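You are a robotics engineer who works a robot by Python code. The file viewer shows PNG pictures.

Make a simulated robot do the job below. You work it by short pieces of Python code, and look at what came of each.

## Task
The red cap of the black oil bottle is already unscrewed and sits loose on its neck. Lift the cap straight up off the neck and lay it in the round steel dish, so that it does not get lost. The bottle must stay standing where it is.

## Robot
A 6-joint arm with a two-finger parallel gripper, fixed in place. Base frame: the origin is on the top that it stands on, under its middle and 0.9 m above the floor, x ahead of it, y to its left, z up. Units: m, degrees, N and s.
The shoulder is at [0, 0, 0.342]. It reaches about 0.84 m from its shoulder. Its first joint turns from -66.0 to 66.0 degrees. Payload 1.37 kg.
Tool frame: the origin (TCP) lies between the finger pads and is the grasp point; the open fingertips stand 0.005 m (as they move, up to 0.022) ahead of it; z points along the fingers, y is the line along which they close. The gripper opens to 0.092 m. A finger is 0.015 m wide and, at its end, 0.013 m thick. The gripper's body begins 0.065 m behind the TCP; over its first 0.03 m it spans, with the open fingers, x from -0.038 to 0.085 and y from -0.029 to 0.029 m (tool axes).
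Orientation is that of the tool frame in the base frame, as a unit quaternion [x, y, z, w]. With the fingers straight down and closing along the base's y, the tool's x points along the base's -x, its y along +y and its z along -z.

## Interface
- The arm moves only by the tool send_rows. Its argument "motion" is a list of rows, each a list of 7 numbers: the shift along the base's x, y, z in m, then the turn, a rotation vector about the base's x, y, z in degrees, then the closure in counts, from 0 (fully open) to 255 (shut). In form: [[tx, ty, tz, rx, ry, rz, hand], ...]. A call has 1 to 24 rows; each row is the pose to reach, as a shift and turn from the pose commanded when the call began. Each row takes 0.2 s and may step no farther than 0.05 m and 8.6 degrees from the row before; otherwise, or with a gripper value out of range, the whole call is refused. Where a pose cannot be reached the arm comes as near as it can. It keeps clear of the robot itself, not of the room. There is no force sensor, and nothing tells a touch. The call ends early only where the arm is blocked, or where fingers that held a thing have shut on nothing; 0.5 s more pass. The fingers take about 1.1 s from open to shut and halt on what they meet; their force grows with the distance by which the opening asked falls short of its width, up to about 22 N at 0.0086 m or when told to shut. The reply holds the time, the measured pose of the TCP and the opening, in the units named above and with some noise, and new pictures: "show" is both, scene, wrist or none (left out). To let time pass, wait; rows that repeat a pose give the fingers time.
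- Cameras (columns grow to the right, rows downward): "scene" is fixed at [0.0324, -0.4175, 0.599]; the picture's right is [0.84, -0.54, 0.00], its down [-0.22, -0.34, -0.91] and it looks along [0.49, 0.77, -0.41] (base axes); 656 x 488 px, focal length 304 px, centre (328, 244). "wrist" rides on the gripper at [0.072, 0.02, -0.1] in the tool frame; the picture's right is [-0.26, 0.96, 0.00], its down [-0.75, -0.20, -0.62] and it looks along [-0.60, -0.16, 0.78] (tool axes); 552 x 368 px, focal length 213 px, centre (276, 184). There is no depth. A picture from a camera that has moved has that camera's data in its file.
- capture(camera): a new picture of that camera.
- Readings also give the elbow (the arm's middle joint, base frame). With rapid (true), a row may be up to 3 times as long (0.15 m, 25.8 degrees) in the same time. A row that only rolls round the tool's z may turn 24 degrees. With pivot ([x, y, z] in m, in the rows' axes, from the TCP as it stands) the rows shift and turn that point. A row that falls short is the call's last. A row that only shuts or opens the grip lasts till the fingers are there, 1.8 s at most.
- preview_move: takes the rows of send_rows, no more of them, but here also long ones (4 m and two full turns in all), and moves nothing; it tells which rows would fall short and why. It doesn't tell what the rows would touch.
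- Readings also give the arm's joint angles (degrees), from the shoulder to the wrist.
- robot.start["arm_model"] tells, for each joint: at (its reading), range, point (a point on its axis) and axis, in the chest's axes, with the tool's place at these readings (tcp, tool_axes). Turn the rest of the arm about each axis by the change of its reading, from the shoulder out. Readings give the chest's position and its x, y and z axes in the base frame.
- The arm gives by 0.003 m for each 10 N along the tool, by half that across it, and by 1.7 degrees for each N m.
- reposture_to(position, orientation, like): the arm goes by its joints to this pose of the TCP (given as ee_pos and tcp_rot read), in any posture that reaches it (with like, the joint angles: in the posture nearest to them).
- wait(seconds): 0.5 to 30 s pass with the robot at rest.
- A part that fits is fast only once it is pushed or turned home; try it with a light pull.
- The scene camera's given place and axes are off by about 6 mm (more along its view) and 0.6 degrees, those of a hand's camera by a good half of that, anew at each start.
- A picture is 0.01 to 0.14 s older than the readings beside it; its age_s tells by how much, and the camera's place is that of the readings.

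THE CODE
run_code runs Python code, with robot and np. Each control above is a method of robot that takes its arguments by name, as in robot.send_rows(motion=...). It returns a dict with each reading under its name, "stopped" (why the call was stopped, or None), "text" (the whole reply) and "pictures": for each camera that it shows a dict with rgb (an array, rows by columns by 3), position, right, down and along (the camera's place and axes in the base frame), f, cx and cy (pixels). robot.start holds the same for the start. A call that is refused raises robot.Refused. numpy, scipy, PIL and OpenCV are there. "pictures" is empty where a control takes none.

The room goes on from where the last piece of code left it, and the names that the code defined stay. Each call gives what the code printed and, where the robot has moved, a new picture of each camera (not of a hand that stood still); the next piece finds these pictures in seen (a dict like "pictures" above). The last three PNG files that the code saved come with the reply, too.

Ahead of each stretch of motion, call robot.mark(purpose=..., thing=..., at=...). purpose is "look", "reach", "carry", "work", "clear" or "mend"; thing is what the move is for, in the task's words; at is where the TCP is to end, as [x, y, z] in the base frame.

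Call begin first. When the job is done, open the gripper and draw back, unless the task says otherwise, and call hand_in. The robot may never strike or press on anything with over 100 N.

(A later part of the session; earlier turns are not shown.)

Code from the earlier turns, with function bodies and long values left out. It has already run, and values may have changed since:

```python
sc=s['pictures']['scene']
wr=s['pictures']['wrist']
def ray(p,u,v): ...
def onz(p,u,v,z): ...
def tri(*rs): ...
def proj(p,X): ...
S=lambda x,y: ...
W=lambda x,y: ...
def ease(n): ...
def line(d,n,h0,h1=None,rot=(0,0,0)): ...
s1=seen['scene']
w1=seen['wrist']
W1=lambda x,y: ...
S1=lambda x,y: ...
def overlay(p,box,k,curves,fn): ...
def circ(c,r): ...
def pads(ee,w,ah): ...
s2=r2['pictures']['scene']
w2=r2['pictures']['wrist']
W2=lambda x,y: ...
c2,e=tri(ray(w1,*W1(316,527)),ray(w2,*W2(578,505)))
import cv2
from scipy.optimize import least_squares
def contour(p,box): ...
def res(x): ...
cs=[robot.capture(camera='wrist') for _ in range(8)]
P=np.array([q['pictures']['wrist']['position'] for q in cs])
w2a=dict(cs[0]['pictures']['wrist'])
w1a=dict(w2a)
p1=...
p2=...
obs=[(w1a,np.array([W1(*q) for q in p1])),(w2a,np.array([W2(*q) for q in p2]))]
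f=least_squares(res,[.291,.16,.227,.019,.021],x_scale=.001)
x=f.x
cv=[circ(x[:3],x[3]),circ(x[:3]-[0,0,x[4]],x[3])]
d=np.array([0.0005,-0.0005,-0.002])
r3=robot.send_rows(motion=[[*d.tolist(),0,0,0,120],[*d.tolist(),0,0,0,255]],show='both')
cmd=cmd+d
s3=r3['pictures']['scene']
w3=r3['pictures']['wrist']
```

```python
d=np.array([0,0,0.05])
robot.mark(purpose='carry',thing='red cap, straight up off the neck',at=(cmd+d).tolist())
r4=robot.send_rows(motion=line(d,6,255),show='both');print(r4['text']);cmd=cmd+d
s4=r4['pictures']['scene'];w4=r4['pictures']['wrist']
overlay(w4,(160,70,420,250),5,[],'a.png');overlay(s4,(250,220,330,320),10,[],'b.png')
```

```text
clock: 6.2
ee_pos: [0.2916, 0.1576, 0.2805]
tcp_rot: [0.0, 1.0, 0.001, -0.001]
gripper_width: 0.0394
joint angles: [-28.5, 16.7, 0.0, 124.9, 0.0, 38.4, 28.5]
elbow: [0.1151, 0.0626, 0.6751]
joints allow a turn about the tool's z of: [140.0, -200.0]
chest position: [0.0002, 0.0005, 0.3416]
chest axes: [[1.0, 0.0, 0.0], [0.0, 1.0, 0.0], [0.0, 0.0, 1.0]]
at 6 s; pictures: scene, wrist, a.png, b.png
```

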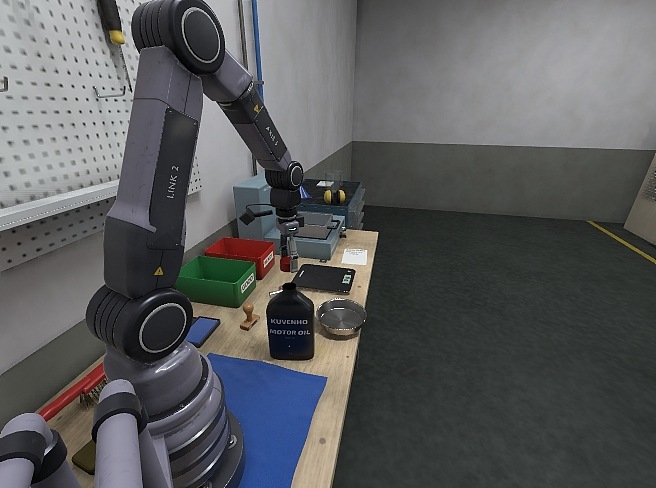

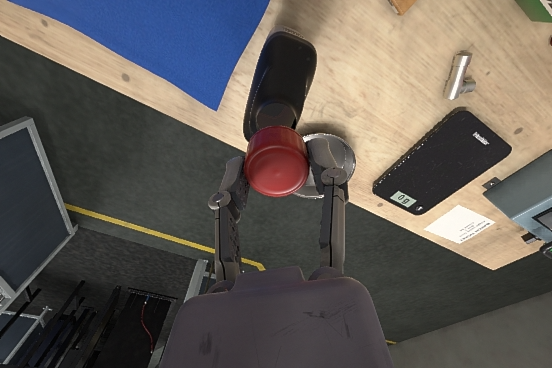

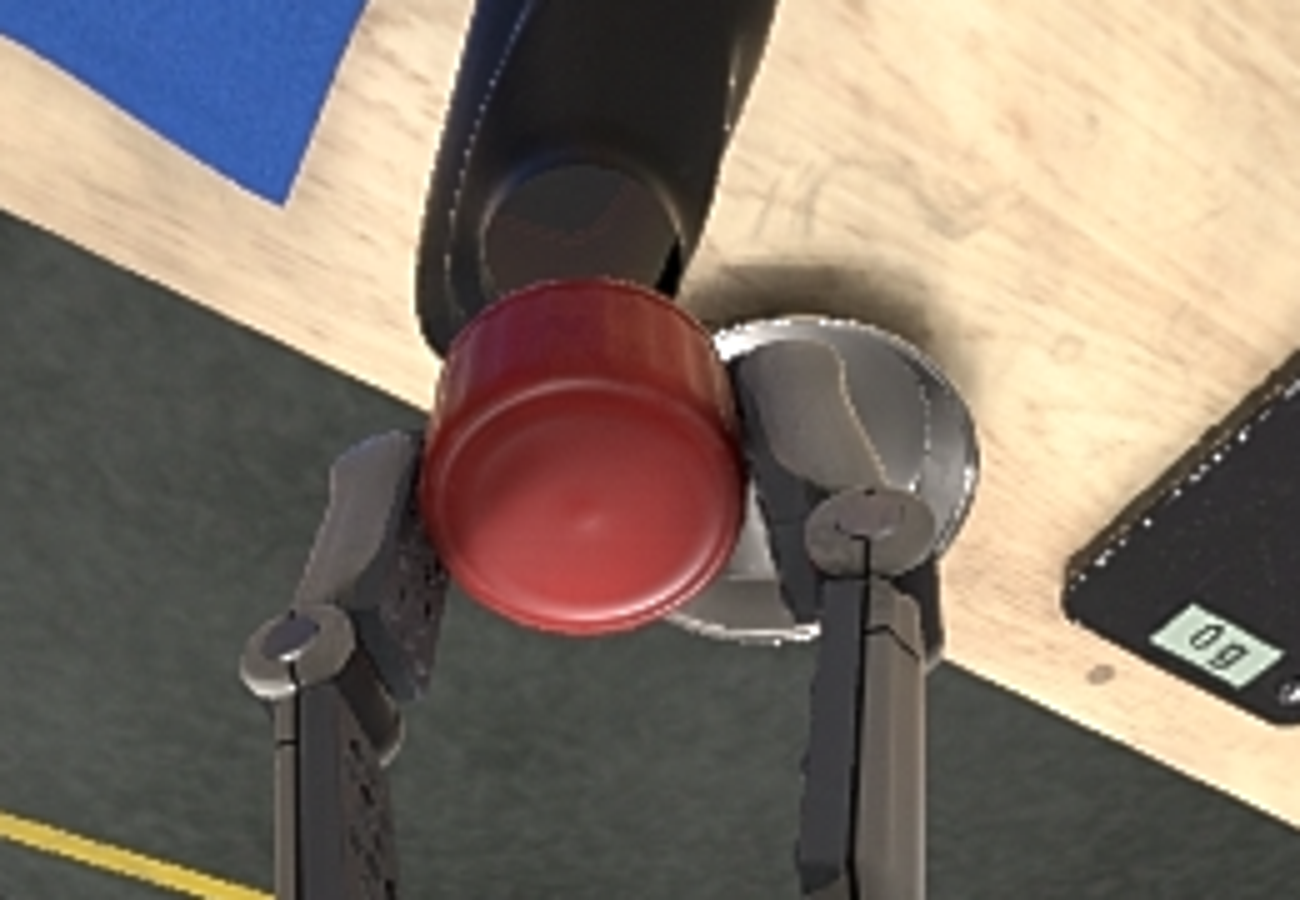

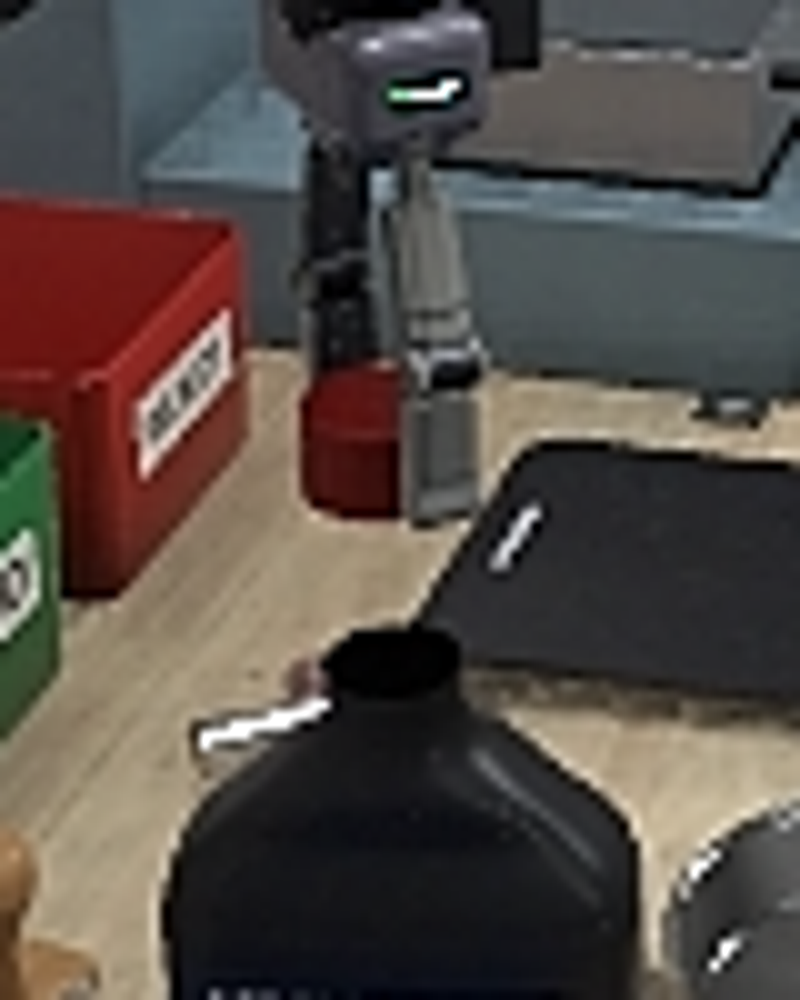

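```python
e0=np.array([0.4361,0.0539,0.4451]);u=np.array([-.072,.02,0]);u/=np.linalg.norm(u)
cv=[np.array([e0+u*r+[0,0,.06],e0+u*r+[0,0,.18]]) for r in(.075,.10,.125)]
overlay(sc,(310,90,410,210),9,cv,'a.png')
rim=[(s1,[S(*q) for q in[(610,520),(1016,520),(810,387),(820,637),(640,455),(960,440),(680,603),(960,603)]]),
     (w1,[W1(*q) for q in[(400,860),(440,705),(560,600),(730,552),(900,598),(1010,800),(900,1000),(700,1068),(500,1018)]]),
     (wr,[W(*q) for q in[(770,150),(800,62),(885,22),(958,105),(925,195),(845,237)]])]
def rr(x): return np.array([np.linalg.norm(onz(p,*q,x[2])[:2]-x[:2])-x[3] for p,qs in rim for q in qs])
f=least_squares(rr,[.467,.19,.03,.07]);print(f.x,f.fun.std())
overlay(s4,(240,250,400,380),7,[circ(f.x[:3],f.x[3])],'b.png')
print(robot.preview_move(motion=[[.175,.033,0,0,0,0,255],[.175,.033,-.25,0,0,0,255]])['text'])
```

```text
[0.46692519 0.19109489 0.04264514 0.07484451] 0.0011836723292818973
every row is in reach
at 6 s; pictures: scene, wrist, a.png, b.png
```

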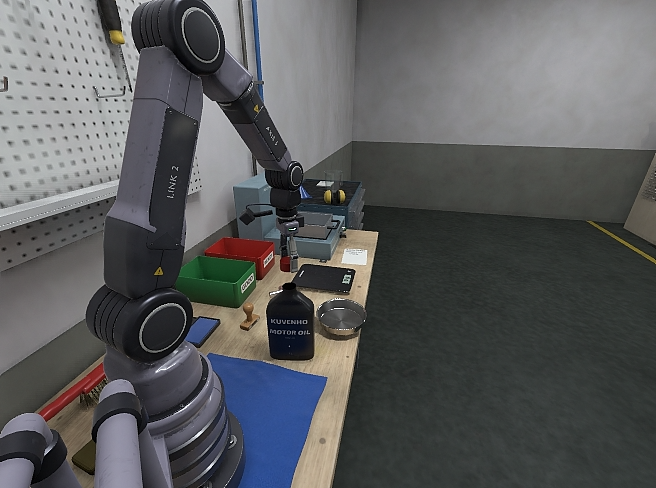

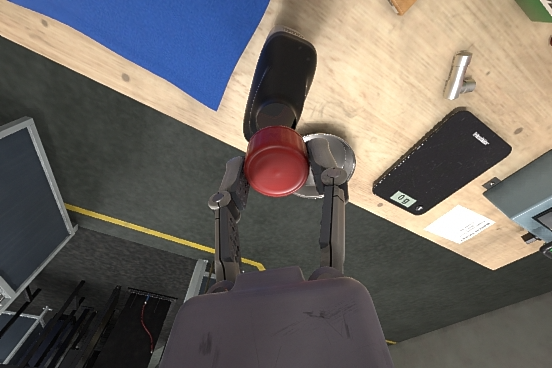

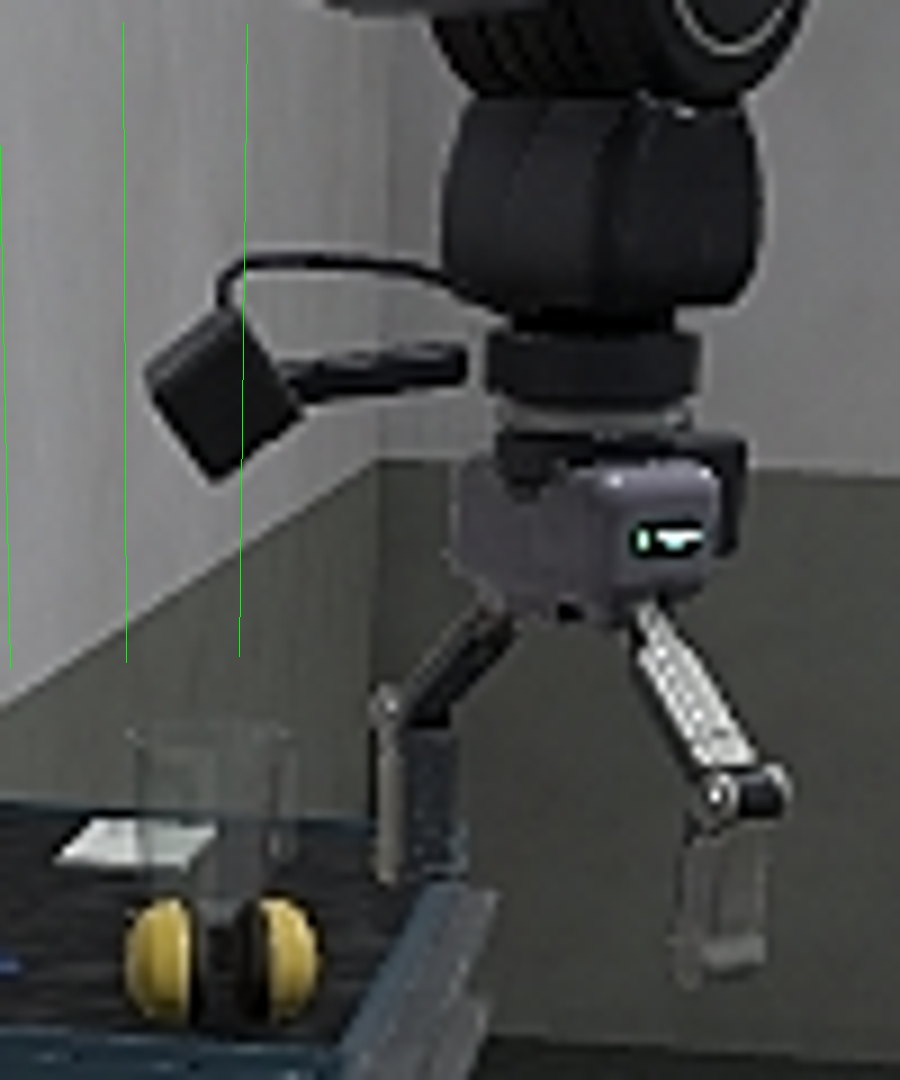

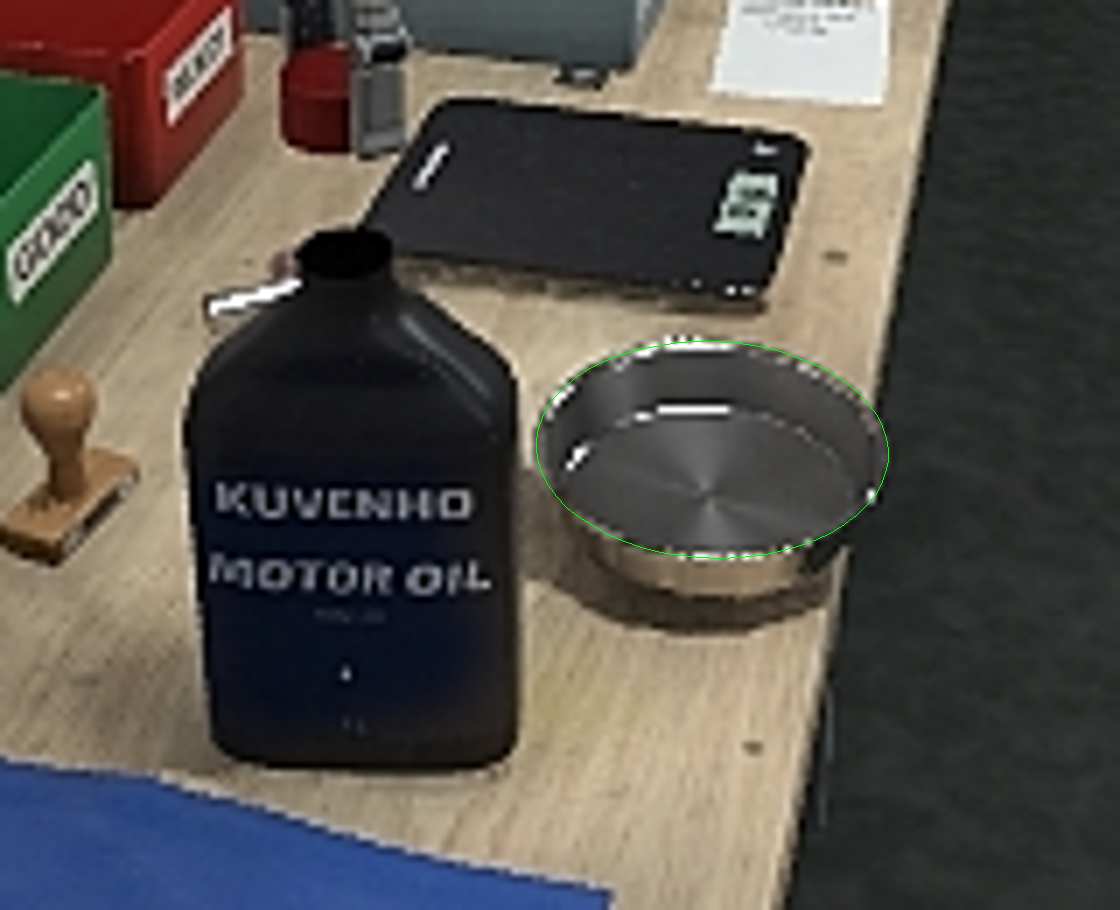

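```python
P0=cmd.copy();P1=np.array([.44,.186,.28]);P2=np.array([.467,.191,.27]);P3=np.array([.467,.191,.06])
t=np.linspace(0,1,400)[:,None]
B=(1-t)**3*P0+3*t*(1-t)**2*P1+3*t*t*(1-t)*P2+t**3*P3
L=np.r_[0,np.cumsum(np.linalg.norm(np.diff(B,axis=0),axis=1))]
pts=np.stack([np.interp(ease(13)*L[-1],L,B[:,i]) for i in range(3)],1)
rows=[[*(p-cmd).tolist(),0,0,0,255] for p in pts]
robot.mark(purpose='carry',thing='red cap into the round steel dish',at=[.467,.191,.033])
r5=robot.send_rows(motion=rows,show='both');print(r5['text']);cmd=P3
s5=r5['pictures']['scene'];w5=r5['pictures']['wrist'];print(w5['position'])
overlay(w5,(130,20,430,280),4,[],'a.png');overlay(s5,(260,230,390,370),8,[],'b.png')
```

```text
clock: 9.1
ee_pos: [0.4666, 0.1903, 0.0598]
tcp_rot: [0.0, 1.0, 0.001, -0.001]
gripper_width: 0.0394
joint angles: [-22.2, 62.8, 0.0, 85.9, 0.0, 31.3, 22.3]
elbow: [0.3081, 0.1274, 0.4807]
joints allow a turn about the tool's z of: [150.0, -190.0]
chest position: [0.0002, 0.0005, 0.3416]
chest axes: [[1.0, 0.0, 0.0], [0.0, 1.0, 0.0], [0.0, 0.0, 1.0]]
[0.3949 0.2112 0.1583]
at 9 s; pictures: scene, wrist, a.png, b.png
```

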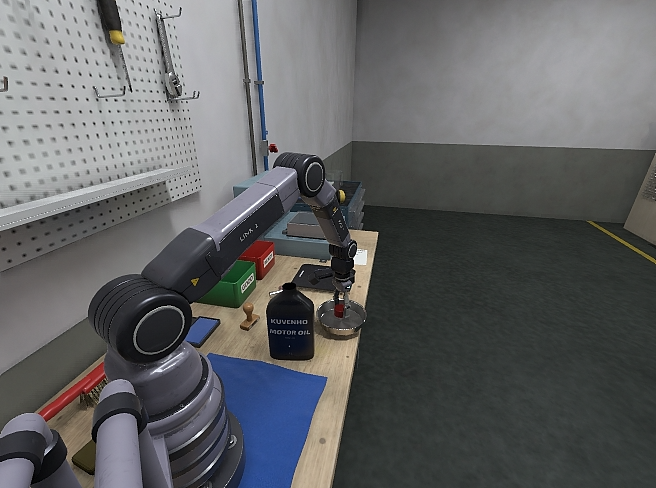

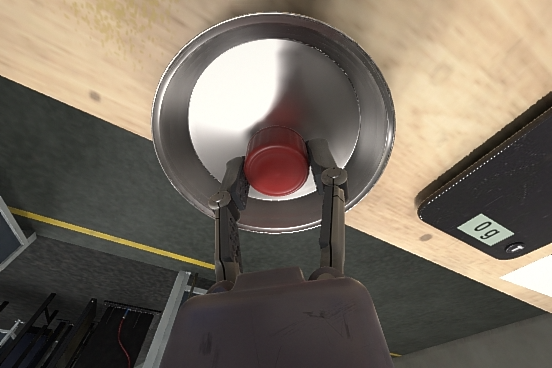

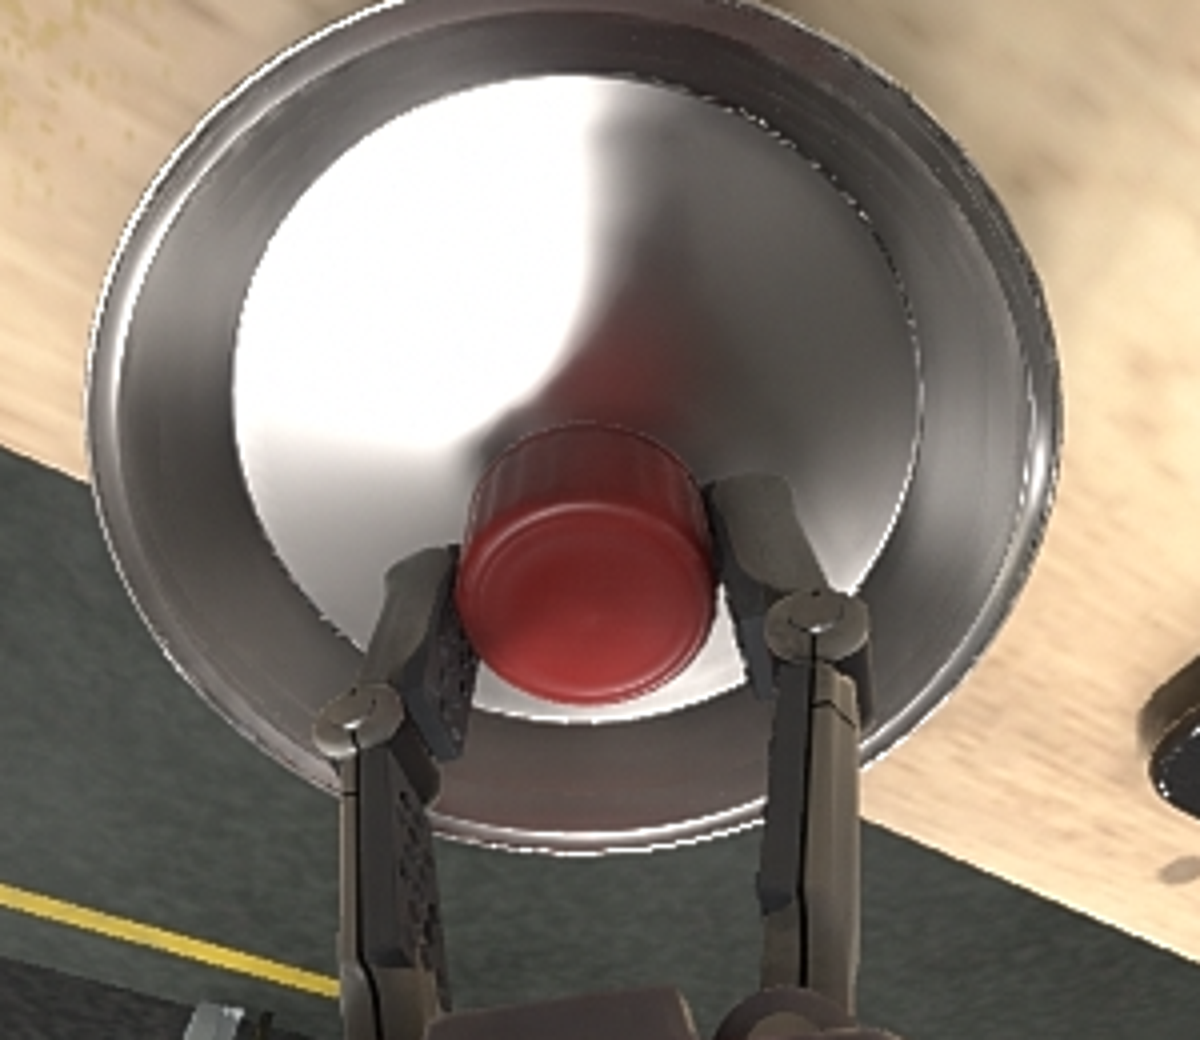

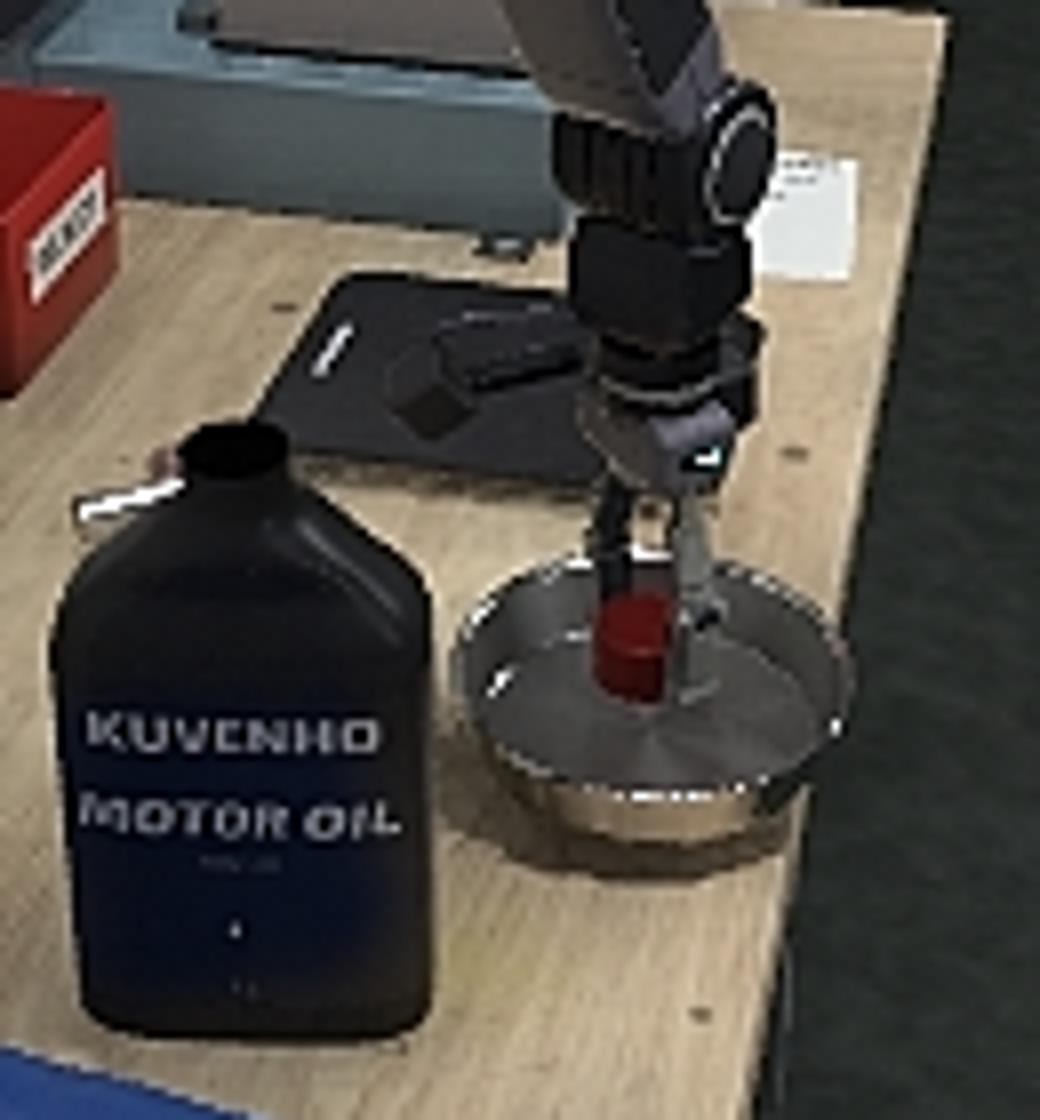

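```python
W5=lambda x,y:(130+x/4,20+y/4)
rim=[(w5,[W5(*q) for q in[(234,400),(270,245),(380,126),(560,75),(760,122),(880,245),(922,410),(890,550),(720,695),(580,722),(480,710),(330,625),(260,520)]]),
     (w1,[W1(*q) for q in[(447,790),(470,870),(560,945),(680,970),(800,945),(900,858),(942,750),(915,655),(460,715)]]),
     (wr,[W(*q) for q in[(780,145),(810,70),(872,40),(931,110),(900,182),(843,212),(797,190)]])]
f=least_squares(rr,[.467,.19,.01,.06]);print('floor',f.x,f.fun.std())
print('knot',tri(ray(wr,*W(702,95)),ray(w1,*W1(188,660)),ray(w5,95.5,96.5)))
print('knot',tri(ray(wr,*W(1000,284)),ray(w1,*W2(1063,654)),ray(w5,425.5,238)))
print('centre',[onz(w1,*W1(690,778),z) for z in (.004,.008,.012)])
pc=[(421,490),(436,552),(490,608),(585,635),(665,615),(725,560),(745,490),(732,385),(702,322),(645,286),(585,278),(512,296),(455,348),(430,420)]
obs=[(w5,np.array([W2(*q) for q in pc]))]
for R in(.0195,.020,.0205,.021):
    g=least_squares(lambda x:res(np.r_[x[:3],R,x[3]]),[.467,.19,.054,.022],x_scale=.001);print(R,g.x,'bottom',g.x[2]-g.x[3],g.fun.std())
S5=lambda x,y:(260+x/8,230+y/8)
print(proj(s5,np.array([[.467,.191,z] for z in(.01,.02,.03,.04,.05)])),S5(648,730),S5(642,616),S5(642,703))
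```

```text
floor [0.46600432 0.19143522 0.01383278 0.06283649] 0.001028635196836921
knot (array([ 0.40658281,  0.07313225, -0.00072953]), [np.float64(0.0005916830798802494), np.float64(0.0007547530516884237), np.float64(0.001152804377033132)])
knot (array([ 0.64608219,  0.33022831, -0.00132148]), [np.float64(0.0006135985300328749), np.float64(0.001133651509993822), np.float64(0.0010648383102330869)])
centre [array([0.4729111 , 0.19137835, 0.004     ]), array([0.47036507, 0.19138781, 0.008     ]), array([0.46781903, 0.19139727, 0.012     ])]
0.0195 [0.46563893 0.19241209 0.05505992 0.02210837] bottom 0.03295154636025745 0.5665712342863138
0.02 [0.46745274 0.19193035 0.05241273 0.02267525] bottom 0.029737483036271956 0.5665712340156891
0.0205 [0.46926656 0.1914486  0.04976555 0.02324213] bottom 0.02652341999182571 0.5665712339284498
0.021 [0.47108038 0.19096686 0.04711837 0.02380901] bottom 0.023309356892689998 0.5665712337488924
[[341.51778139 321.98439779]
 [341.57749869 319.29394237]
 [341.63774596 316.5796103 ]
 [341.69853028 313.84108233]
 [341.75985886 311.07803347]] (341.0, 321.25) (340.25, 307.0) (340.25, 317.875)
at 9 s; pictures: none, as the robot has not moved
```

```python
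from scipy.spatial.transform import Rotation as Ro
from scipy.spatial import ConvexHull
T=np.array([[.4359,.0538,.4451],[.2963,.1722,.295],[.291,.1587,.232],[.2915,.1582,.230],[.2915,.1582,.280],[.467,.191,.06]])
ws=[wr,w1,w2,w3,w4,w5]
off=np.mean([w['position']-t for w,t in zip(ws,T)],0);print(off)
ax={k:np.mean([w[k] for w in ws],0) for k in('right','down','along')}
def cen(p,u,v,r):
    g=p['rgb'].astype(float).mean(2);u0,v0=int(u),int(v)
    sub=g[v0-r:v0+r+1,u0-r:u0+r+1];w=np.clip(np.median(sub)-sub-0.3*(np.median(sub)-sub.min()),0,None)
    yy,xx=np.mgrid[v0-r:v0+r+1,u0-r:u0+r+1]
    return ((w*xx).sum()/w.sum()+.5,(w*yy).sum()/w.sum()+.5)
F={'A':{0:W(702,95),1:W1(188,660),5:cen(w5,95.5,96.5,8),'s':S(861,854)},
   'B':{0:W(1000,284),1:W2(1063,654),2:W2(1139,748),3:W2(1142,751),4:W2(1100,674),5:cen(w5,425.5,238,7),'s':S(955,292)},
   'cloth':{1:W2(254,190),2:W2(247,263),3:W2(248,265),4:W2(286,207),'s':S(700,1018)},
   'dish':{0:W(853,135),1:W1(690,778),2:W2(786,528),'s':S(808,570)}}
print(F['A'][5],F['B'][5])
X0=np.array([[.4066,.073,0],[.646,.33,0],[*onz(sc,*S(700,1018),0)],[.467,.191,.01]])
def mk(base,pos,rv):
    R=Ro.from_rotvec(rv).as_matrix();q=dict(base);q['position']=pos
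    for k in('right','down','along'):q[k]=R@base[k]
    return q
wb=dict(w5);wb.update(ax)
def ba(x,verbose=False):
    sC=mk(sc,sc['position']+x[0:3],x[3:6]);dT=x[12:30].reshape(6,3);TT=T+dT
    wC=[mk(wb,TT[i]+off+x[6:9],x[9:12]) for i in range(6)]
    X=x[30:42].reshape(4,3);cr=x[42:45];R,H,Rf=x[45:48]
    o=[x[0:3]/.005,x[3:6]/.008,x[6:9]/.003,x[9:12]/.005,x[12:30]/.0005,X[:2,2]/.0003,[(X[2,2]-.002)/.002],[(R-.020)/.0007]]
    for j,(n,ob) in enumerate(F.items()):
        for k,uv in ob.items(): o.append((proj(sC if k=='s' else wC[k],X[j])-uv)/.5)
    cap=TT[3]+cr
    for C,P,uv in[(wC[1],cap-[0,0,.001],W1(316,527)),(wC[2],cap-[0,0,.001],W2(578,505)),(wC[3],cap-[0,0,.001],W2(583,511)),(sC,cap,S1(395,790)),(sC,TT[4]+cr,(250+38.5,220+40.3)),(sC,TT[5]+cr,(260+648/8,230+620/8))]:
        o.append((proj(C,P)-uv)/.5)
    for C,P,pp in[(wC[1],cap,[W1(*q) for q in p1]),(wC[2],cap,[W2(*q) for q in p2]),(wC[3],cap,[W2(*q) for q in pc])]:
        uv=proj(C,np.vstack([circ(P,R-.002),circ(P-[0,0,.002],R),circ(P-[0,0,H],R)]));E=ConvexHull(uv).equations
        o.append((np.array(pp)@E[:,:2].T+E[:,2]).max(1)/.8)
    o.append([(proj(sC,circ(TT[4]+cr-[0,0,H],R))[:,1].max()-272.0)/.4,(proj(sC,circ(TT[5]+cr-[0,0,H],R))[:,1].max()-317.9)/.4])
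    for C,(p,qs) in zip([wC[5],wC[1],wC[0]],rim):
        o.append([(np.linalg.norm(onz(C,*q,X[3,2])[:2]-X[3,:2])-Rf)/.0015 for q in qs])
    for P,uv in[((-.0075,-.046,-.005),(197,545)),((.0075,-.046,-.005),(260,633)),((-.0075,.046,-.005),(987,368)),((.0075,.046,-.005),(992,480))]:
        o.append((proj(wC[1],TT[1]+P)-W2(*uv))/2)
    if verbose:
        for q in o: print(np.round(q,1))
    return np.concatenate([np.ravel(q) for q in o])
x0=np.r_[np.zeros(30),X0.ravel(),0,0,-.005,.02,.022,.063]
g=least_squares(ba,x0,x_scale=.001);x=g.x
print(g.cost,len(g.fun));print(x[:12].round(4),x[30:42].reshape(4,3).round(4),x[42:].round(4))
print('gap',T[5,2]+x[29]+x[44]-x[46]-x[41]);ba(x,True);
```

```text
[-0.07178333  0.01998333  0.099     ]
(np.float64(94.86788895568063), np.float64(96.57617902617628)) (np.float64(426.0423446040422), np.float64(237.63666264141352))
24.132929634097362 169
[-0.0011  0.0005 -0.0014 -0.0055 -0.0039  0.0012  0.0003 -0.0009 -0.0004
 -0.0027  0.0016 -0.0008] [[ 4.058e-01  7.100e-02 -1.000e-04]
 [ 6.431e-01  3.267e-01  0.000e+00]
 [ 3.231e-01  3.880e-02  3.100e-03]
 [ 4.661e-01  1.889e-01  1.260e-02]] [-0.0016  0.0001 -0.0016  0.0195  0.0226  0.0631]
gap 0.023399876616549325
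[-0.2  0.1 -0.3]
[-0.7 -0.5  0.1]
[ 0.1 -0.3 -0.1]
[-0.5  0.3 -0.2]
[ 0.3  0.3  0.2 -0.7 -0.8 -0.6  0.5  0.6  0.1  0.3  0.4 -0.1  0.1 -0.1
  0.5 -0.4 -0.3  0.3]
[-0.4  0.1]
[0.5]
[-0.8]
[ 0.6 -0.2]
[0.1 0.3]
[-0.3  0.1]
[ 0.  -0.7]
[ 0.  -0.1]
[-0.3 -0.3]
[0.  0.4]
[0.1 0.3]
[0.5 0.2]
[-0.  -0.2]
[0.2 0.6]
[-0.2  0.5]
[ 0.8 -0.1]
[ 0.2 -0.5]
[-0.8  0. ]
[0.3 0.1]
[ 0.6 -0.6]
[0.2 0.2]
[0.1 0.2]
[ 0.3 -1.2]
[ 0.4 -0.2]
[1.  0.2]
[0.6 0.5]
[-0.3 -0.6]
[-0.3 -1. ]
[-0.3  0.5]
[-0.3  0.3  0.5  0.4 -0.1  0.3 -0.1 -0.4 -0.1  0.3  0.7  0.8  0.3 -0.6
 -0.4 -0.6]
[-0.6  0.1  0.6  1.   0.2 -1.  -1.5  1.2  1.4  0.7 -0.1 -0.3 -0.9 -0.3]
[-0.7 -0.5  0.3  1.1  0.3 -1.1 -1.4  0.5  1.1  0.7 -0.1 -0.4 -0.4  0.3]
[1.4 0.5]
[-0.2  0.1  0.2 -0.3 -0.1 -0.3 -0.2  0.7  0.1 -0.1  0.3  0.3 -0.2]
[ 0.3  0.6 -0.1  0.   1.   0.2  0.8  0.1 -0.1]
[-0.2 -0.5  0.3  0.4 -1.3 -0.6 -1.2]
[ 1.1 -0.1]
[ 0.2 -0.1]
[-0.6 -0.2]
[-0.6 -0.2]
at 9 s; pictures: none, as the robot has not moved
```

```python
d=np.array([0,0,-0.024])
robot.mark(purpose='carry',thing='red cap into the round steel dish',at=(cmd+d).tolist())
r6=robot.send_rows(motion=line(d,4,255),show='both');print(r6['text']);cmd=cmd+d
s6=r6['pictures']['scene'];w6=r6['pictures']['wrist'];print(w6['position'])
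overlay(w6,(130,20,430,280),4,[],'a.png');overlay(s6,(260,230,390,370),8,[],'b.png')
```

```text
clock: 10.2
ee_pos: [0.4678, 0.1916, 0.0372]
tcp_rot: [0.0, 1.0, 0.001, -0.001]
gripper_width: 0.0394
joint angles: [-22.2, 65.9, 0.0, 84.6, -0.1, 29.5, 22.4]
elbow: [0.3174, 0.1269, 0.4634]
joints allow a turn about the tool's z of: [150.0, -190.0]
chest position: [0.0002, 0.0005, 0.3416]
chest axes: [[1.0, 0.0, 0.0], [0.0, 1.0, 0.0], [0.0, 0.0, 1.0]]
[0.3962 0.2104 0.136 ]
at 10 s; pictures: scene, wrist, a.png, b.png
```

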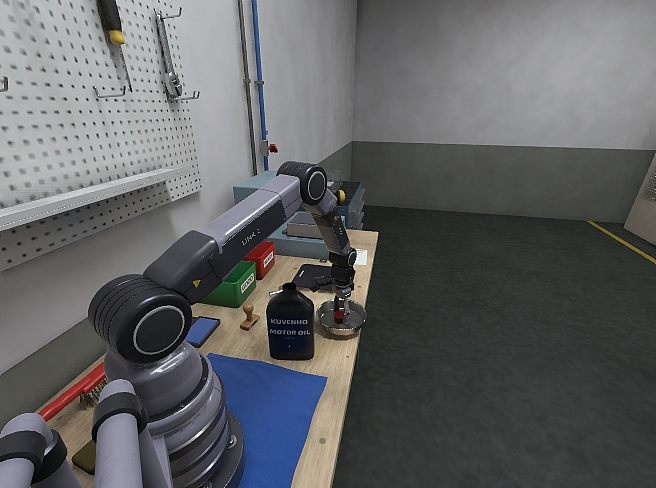

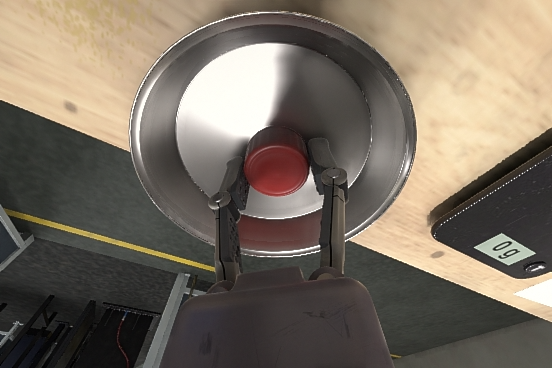

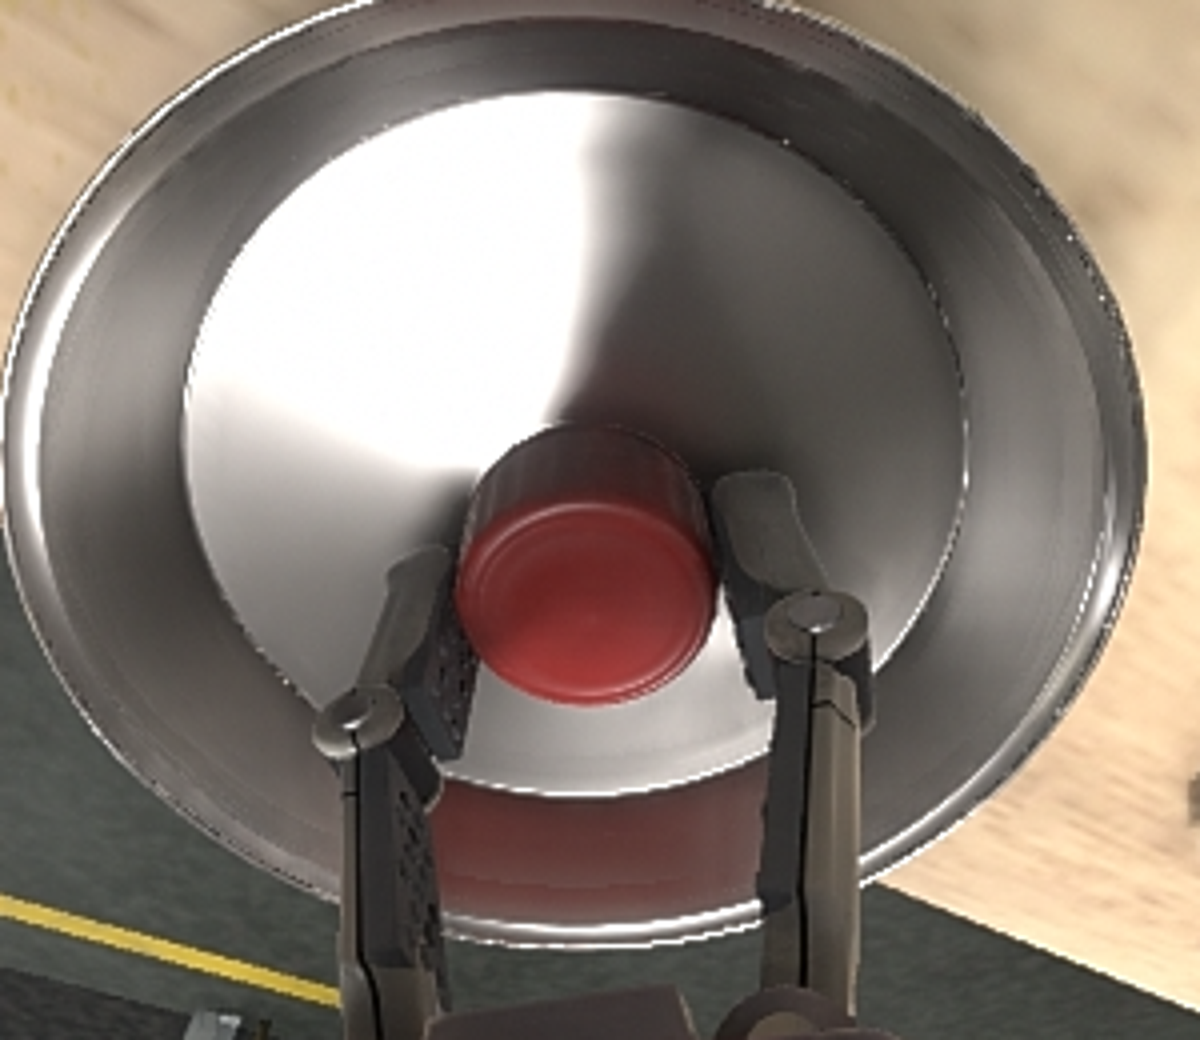

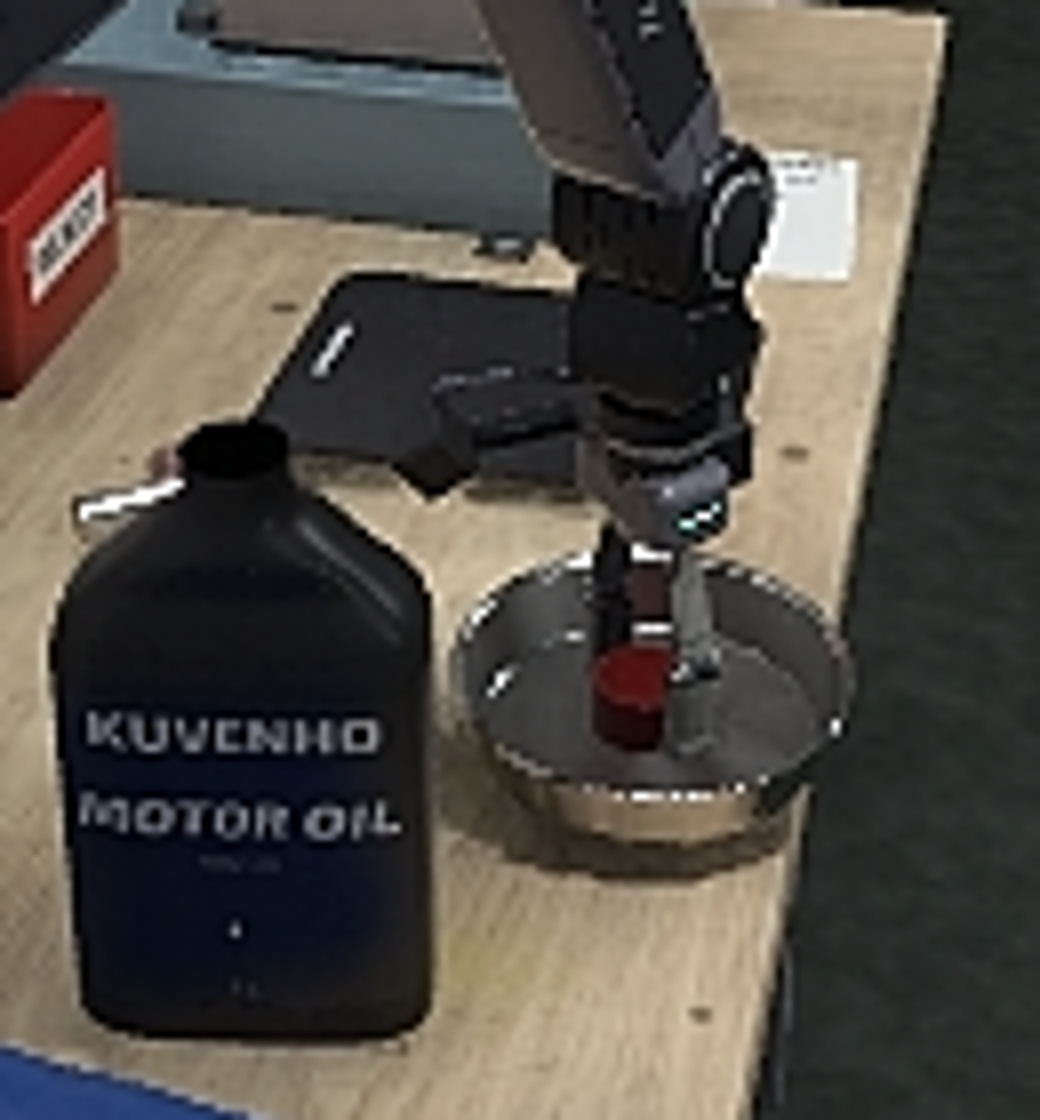

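```python
d=np.array([0,0,0.20])
robot.mark(purpose='clear',thing='red cap in the round steel dish',at=(cmd+d).tolist())
r7=robot.send_rows(motion=[[0,0,0,0,0,0,75],[0,0,0,0,0,0,75]]+line(d,8,75),show='both');print(r7['text']);cmd=cmd+d
s7=r7['pictures']['scene'];w7=r7['pictures']['wrist']
overlay(s7,(240,250,400,380),8,[],'b.png')
```

```text
clock: 13.2
ee_pos: [0.4668, 0.1923, 0.2358]
tcp_rot: [0.0, 1.0, 0.001, -0.001]
gripper_width: 0.0643
joint angles: [-22.3, 43.0, 0.0, 86.1, 0.0, 50.9, 22.3]
elbow: [0.2481, 0.1006, 0.5827]
joints allow a turn about the tool's z of: [150.0, -190.0]
chest position: [0.0002, 0.0005, 0.3416]
chest axes: [[1.0, 0.0, 0.0], [0.0, 1.0, 0.0], [0.0, 0.0, 1.0]]
at 13 s; pictures: scene, wrist, b.png
```

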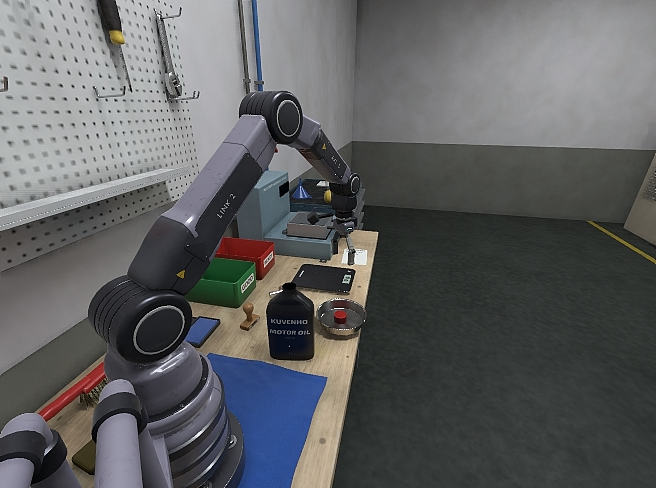

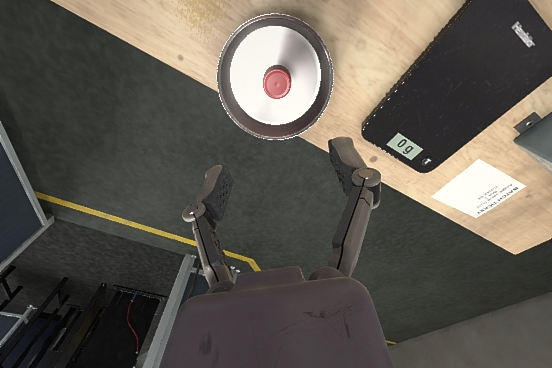

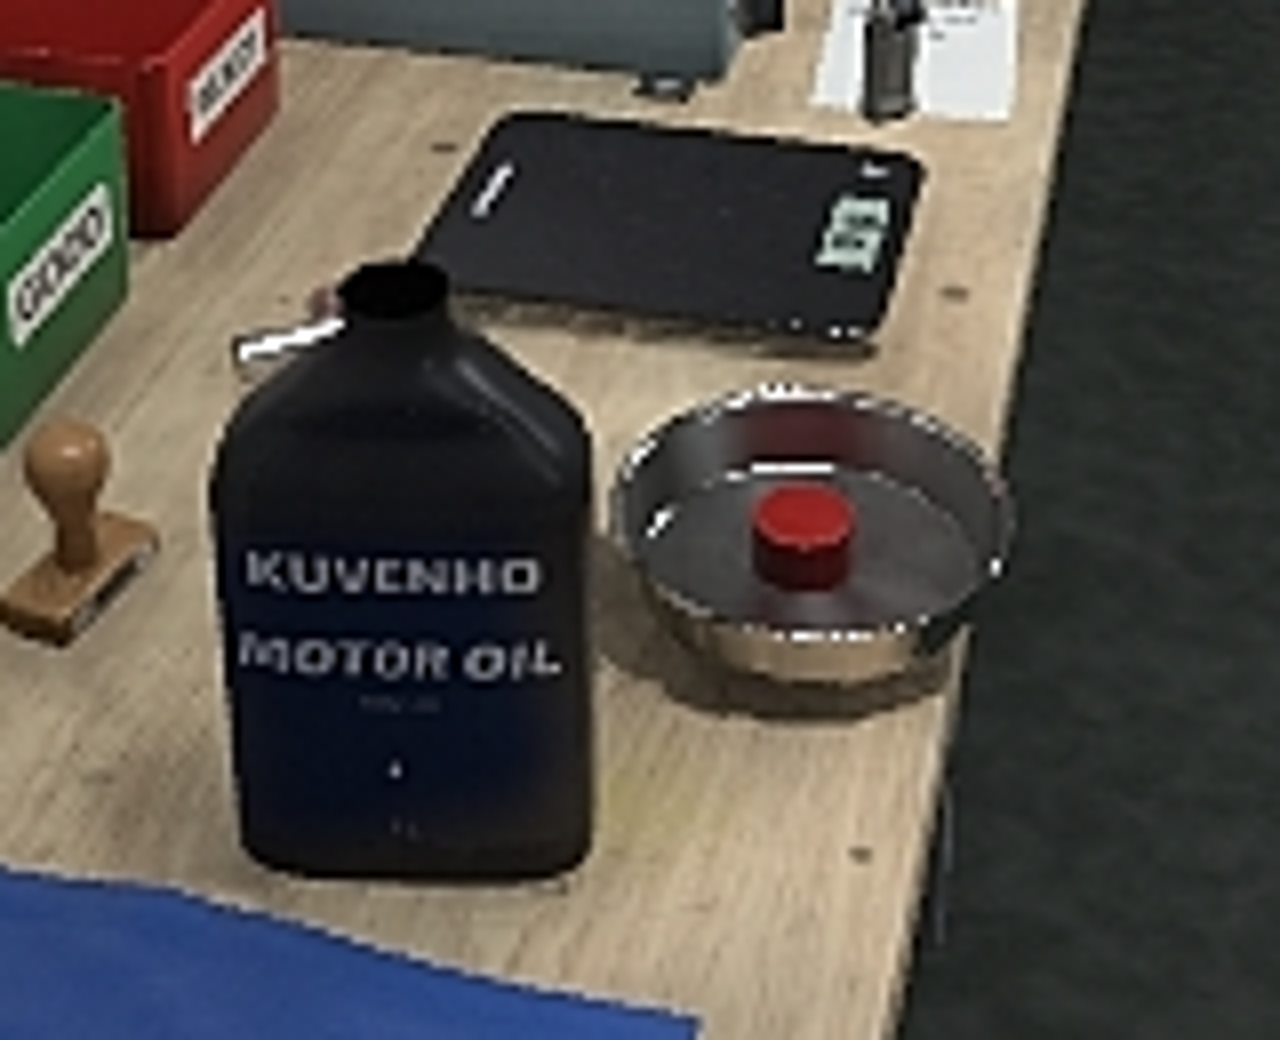

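Request:
hand_in()

```text
Handed in.
```

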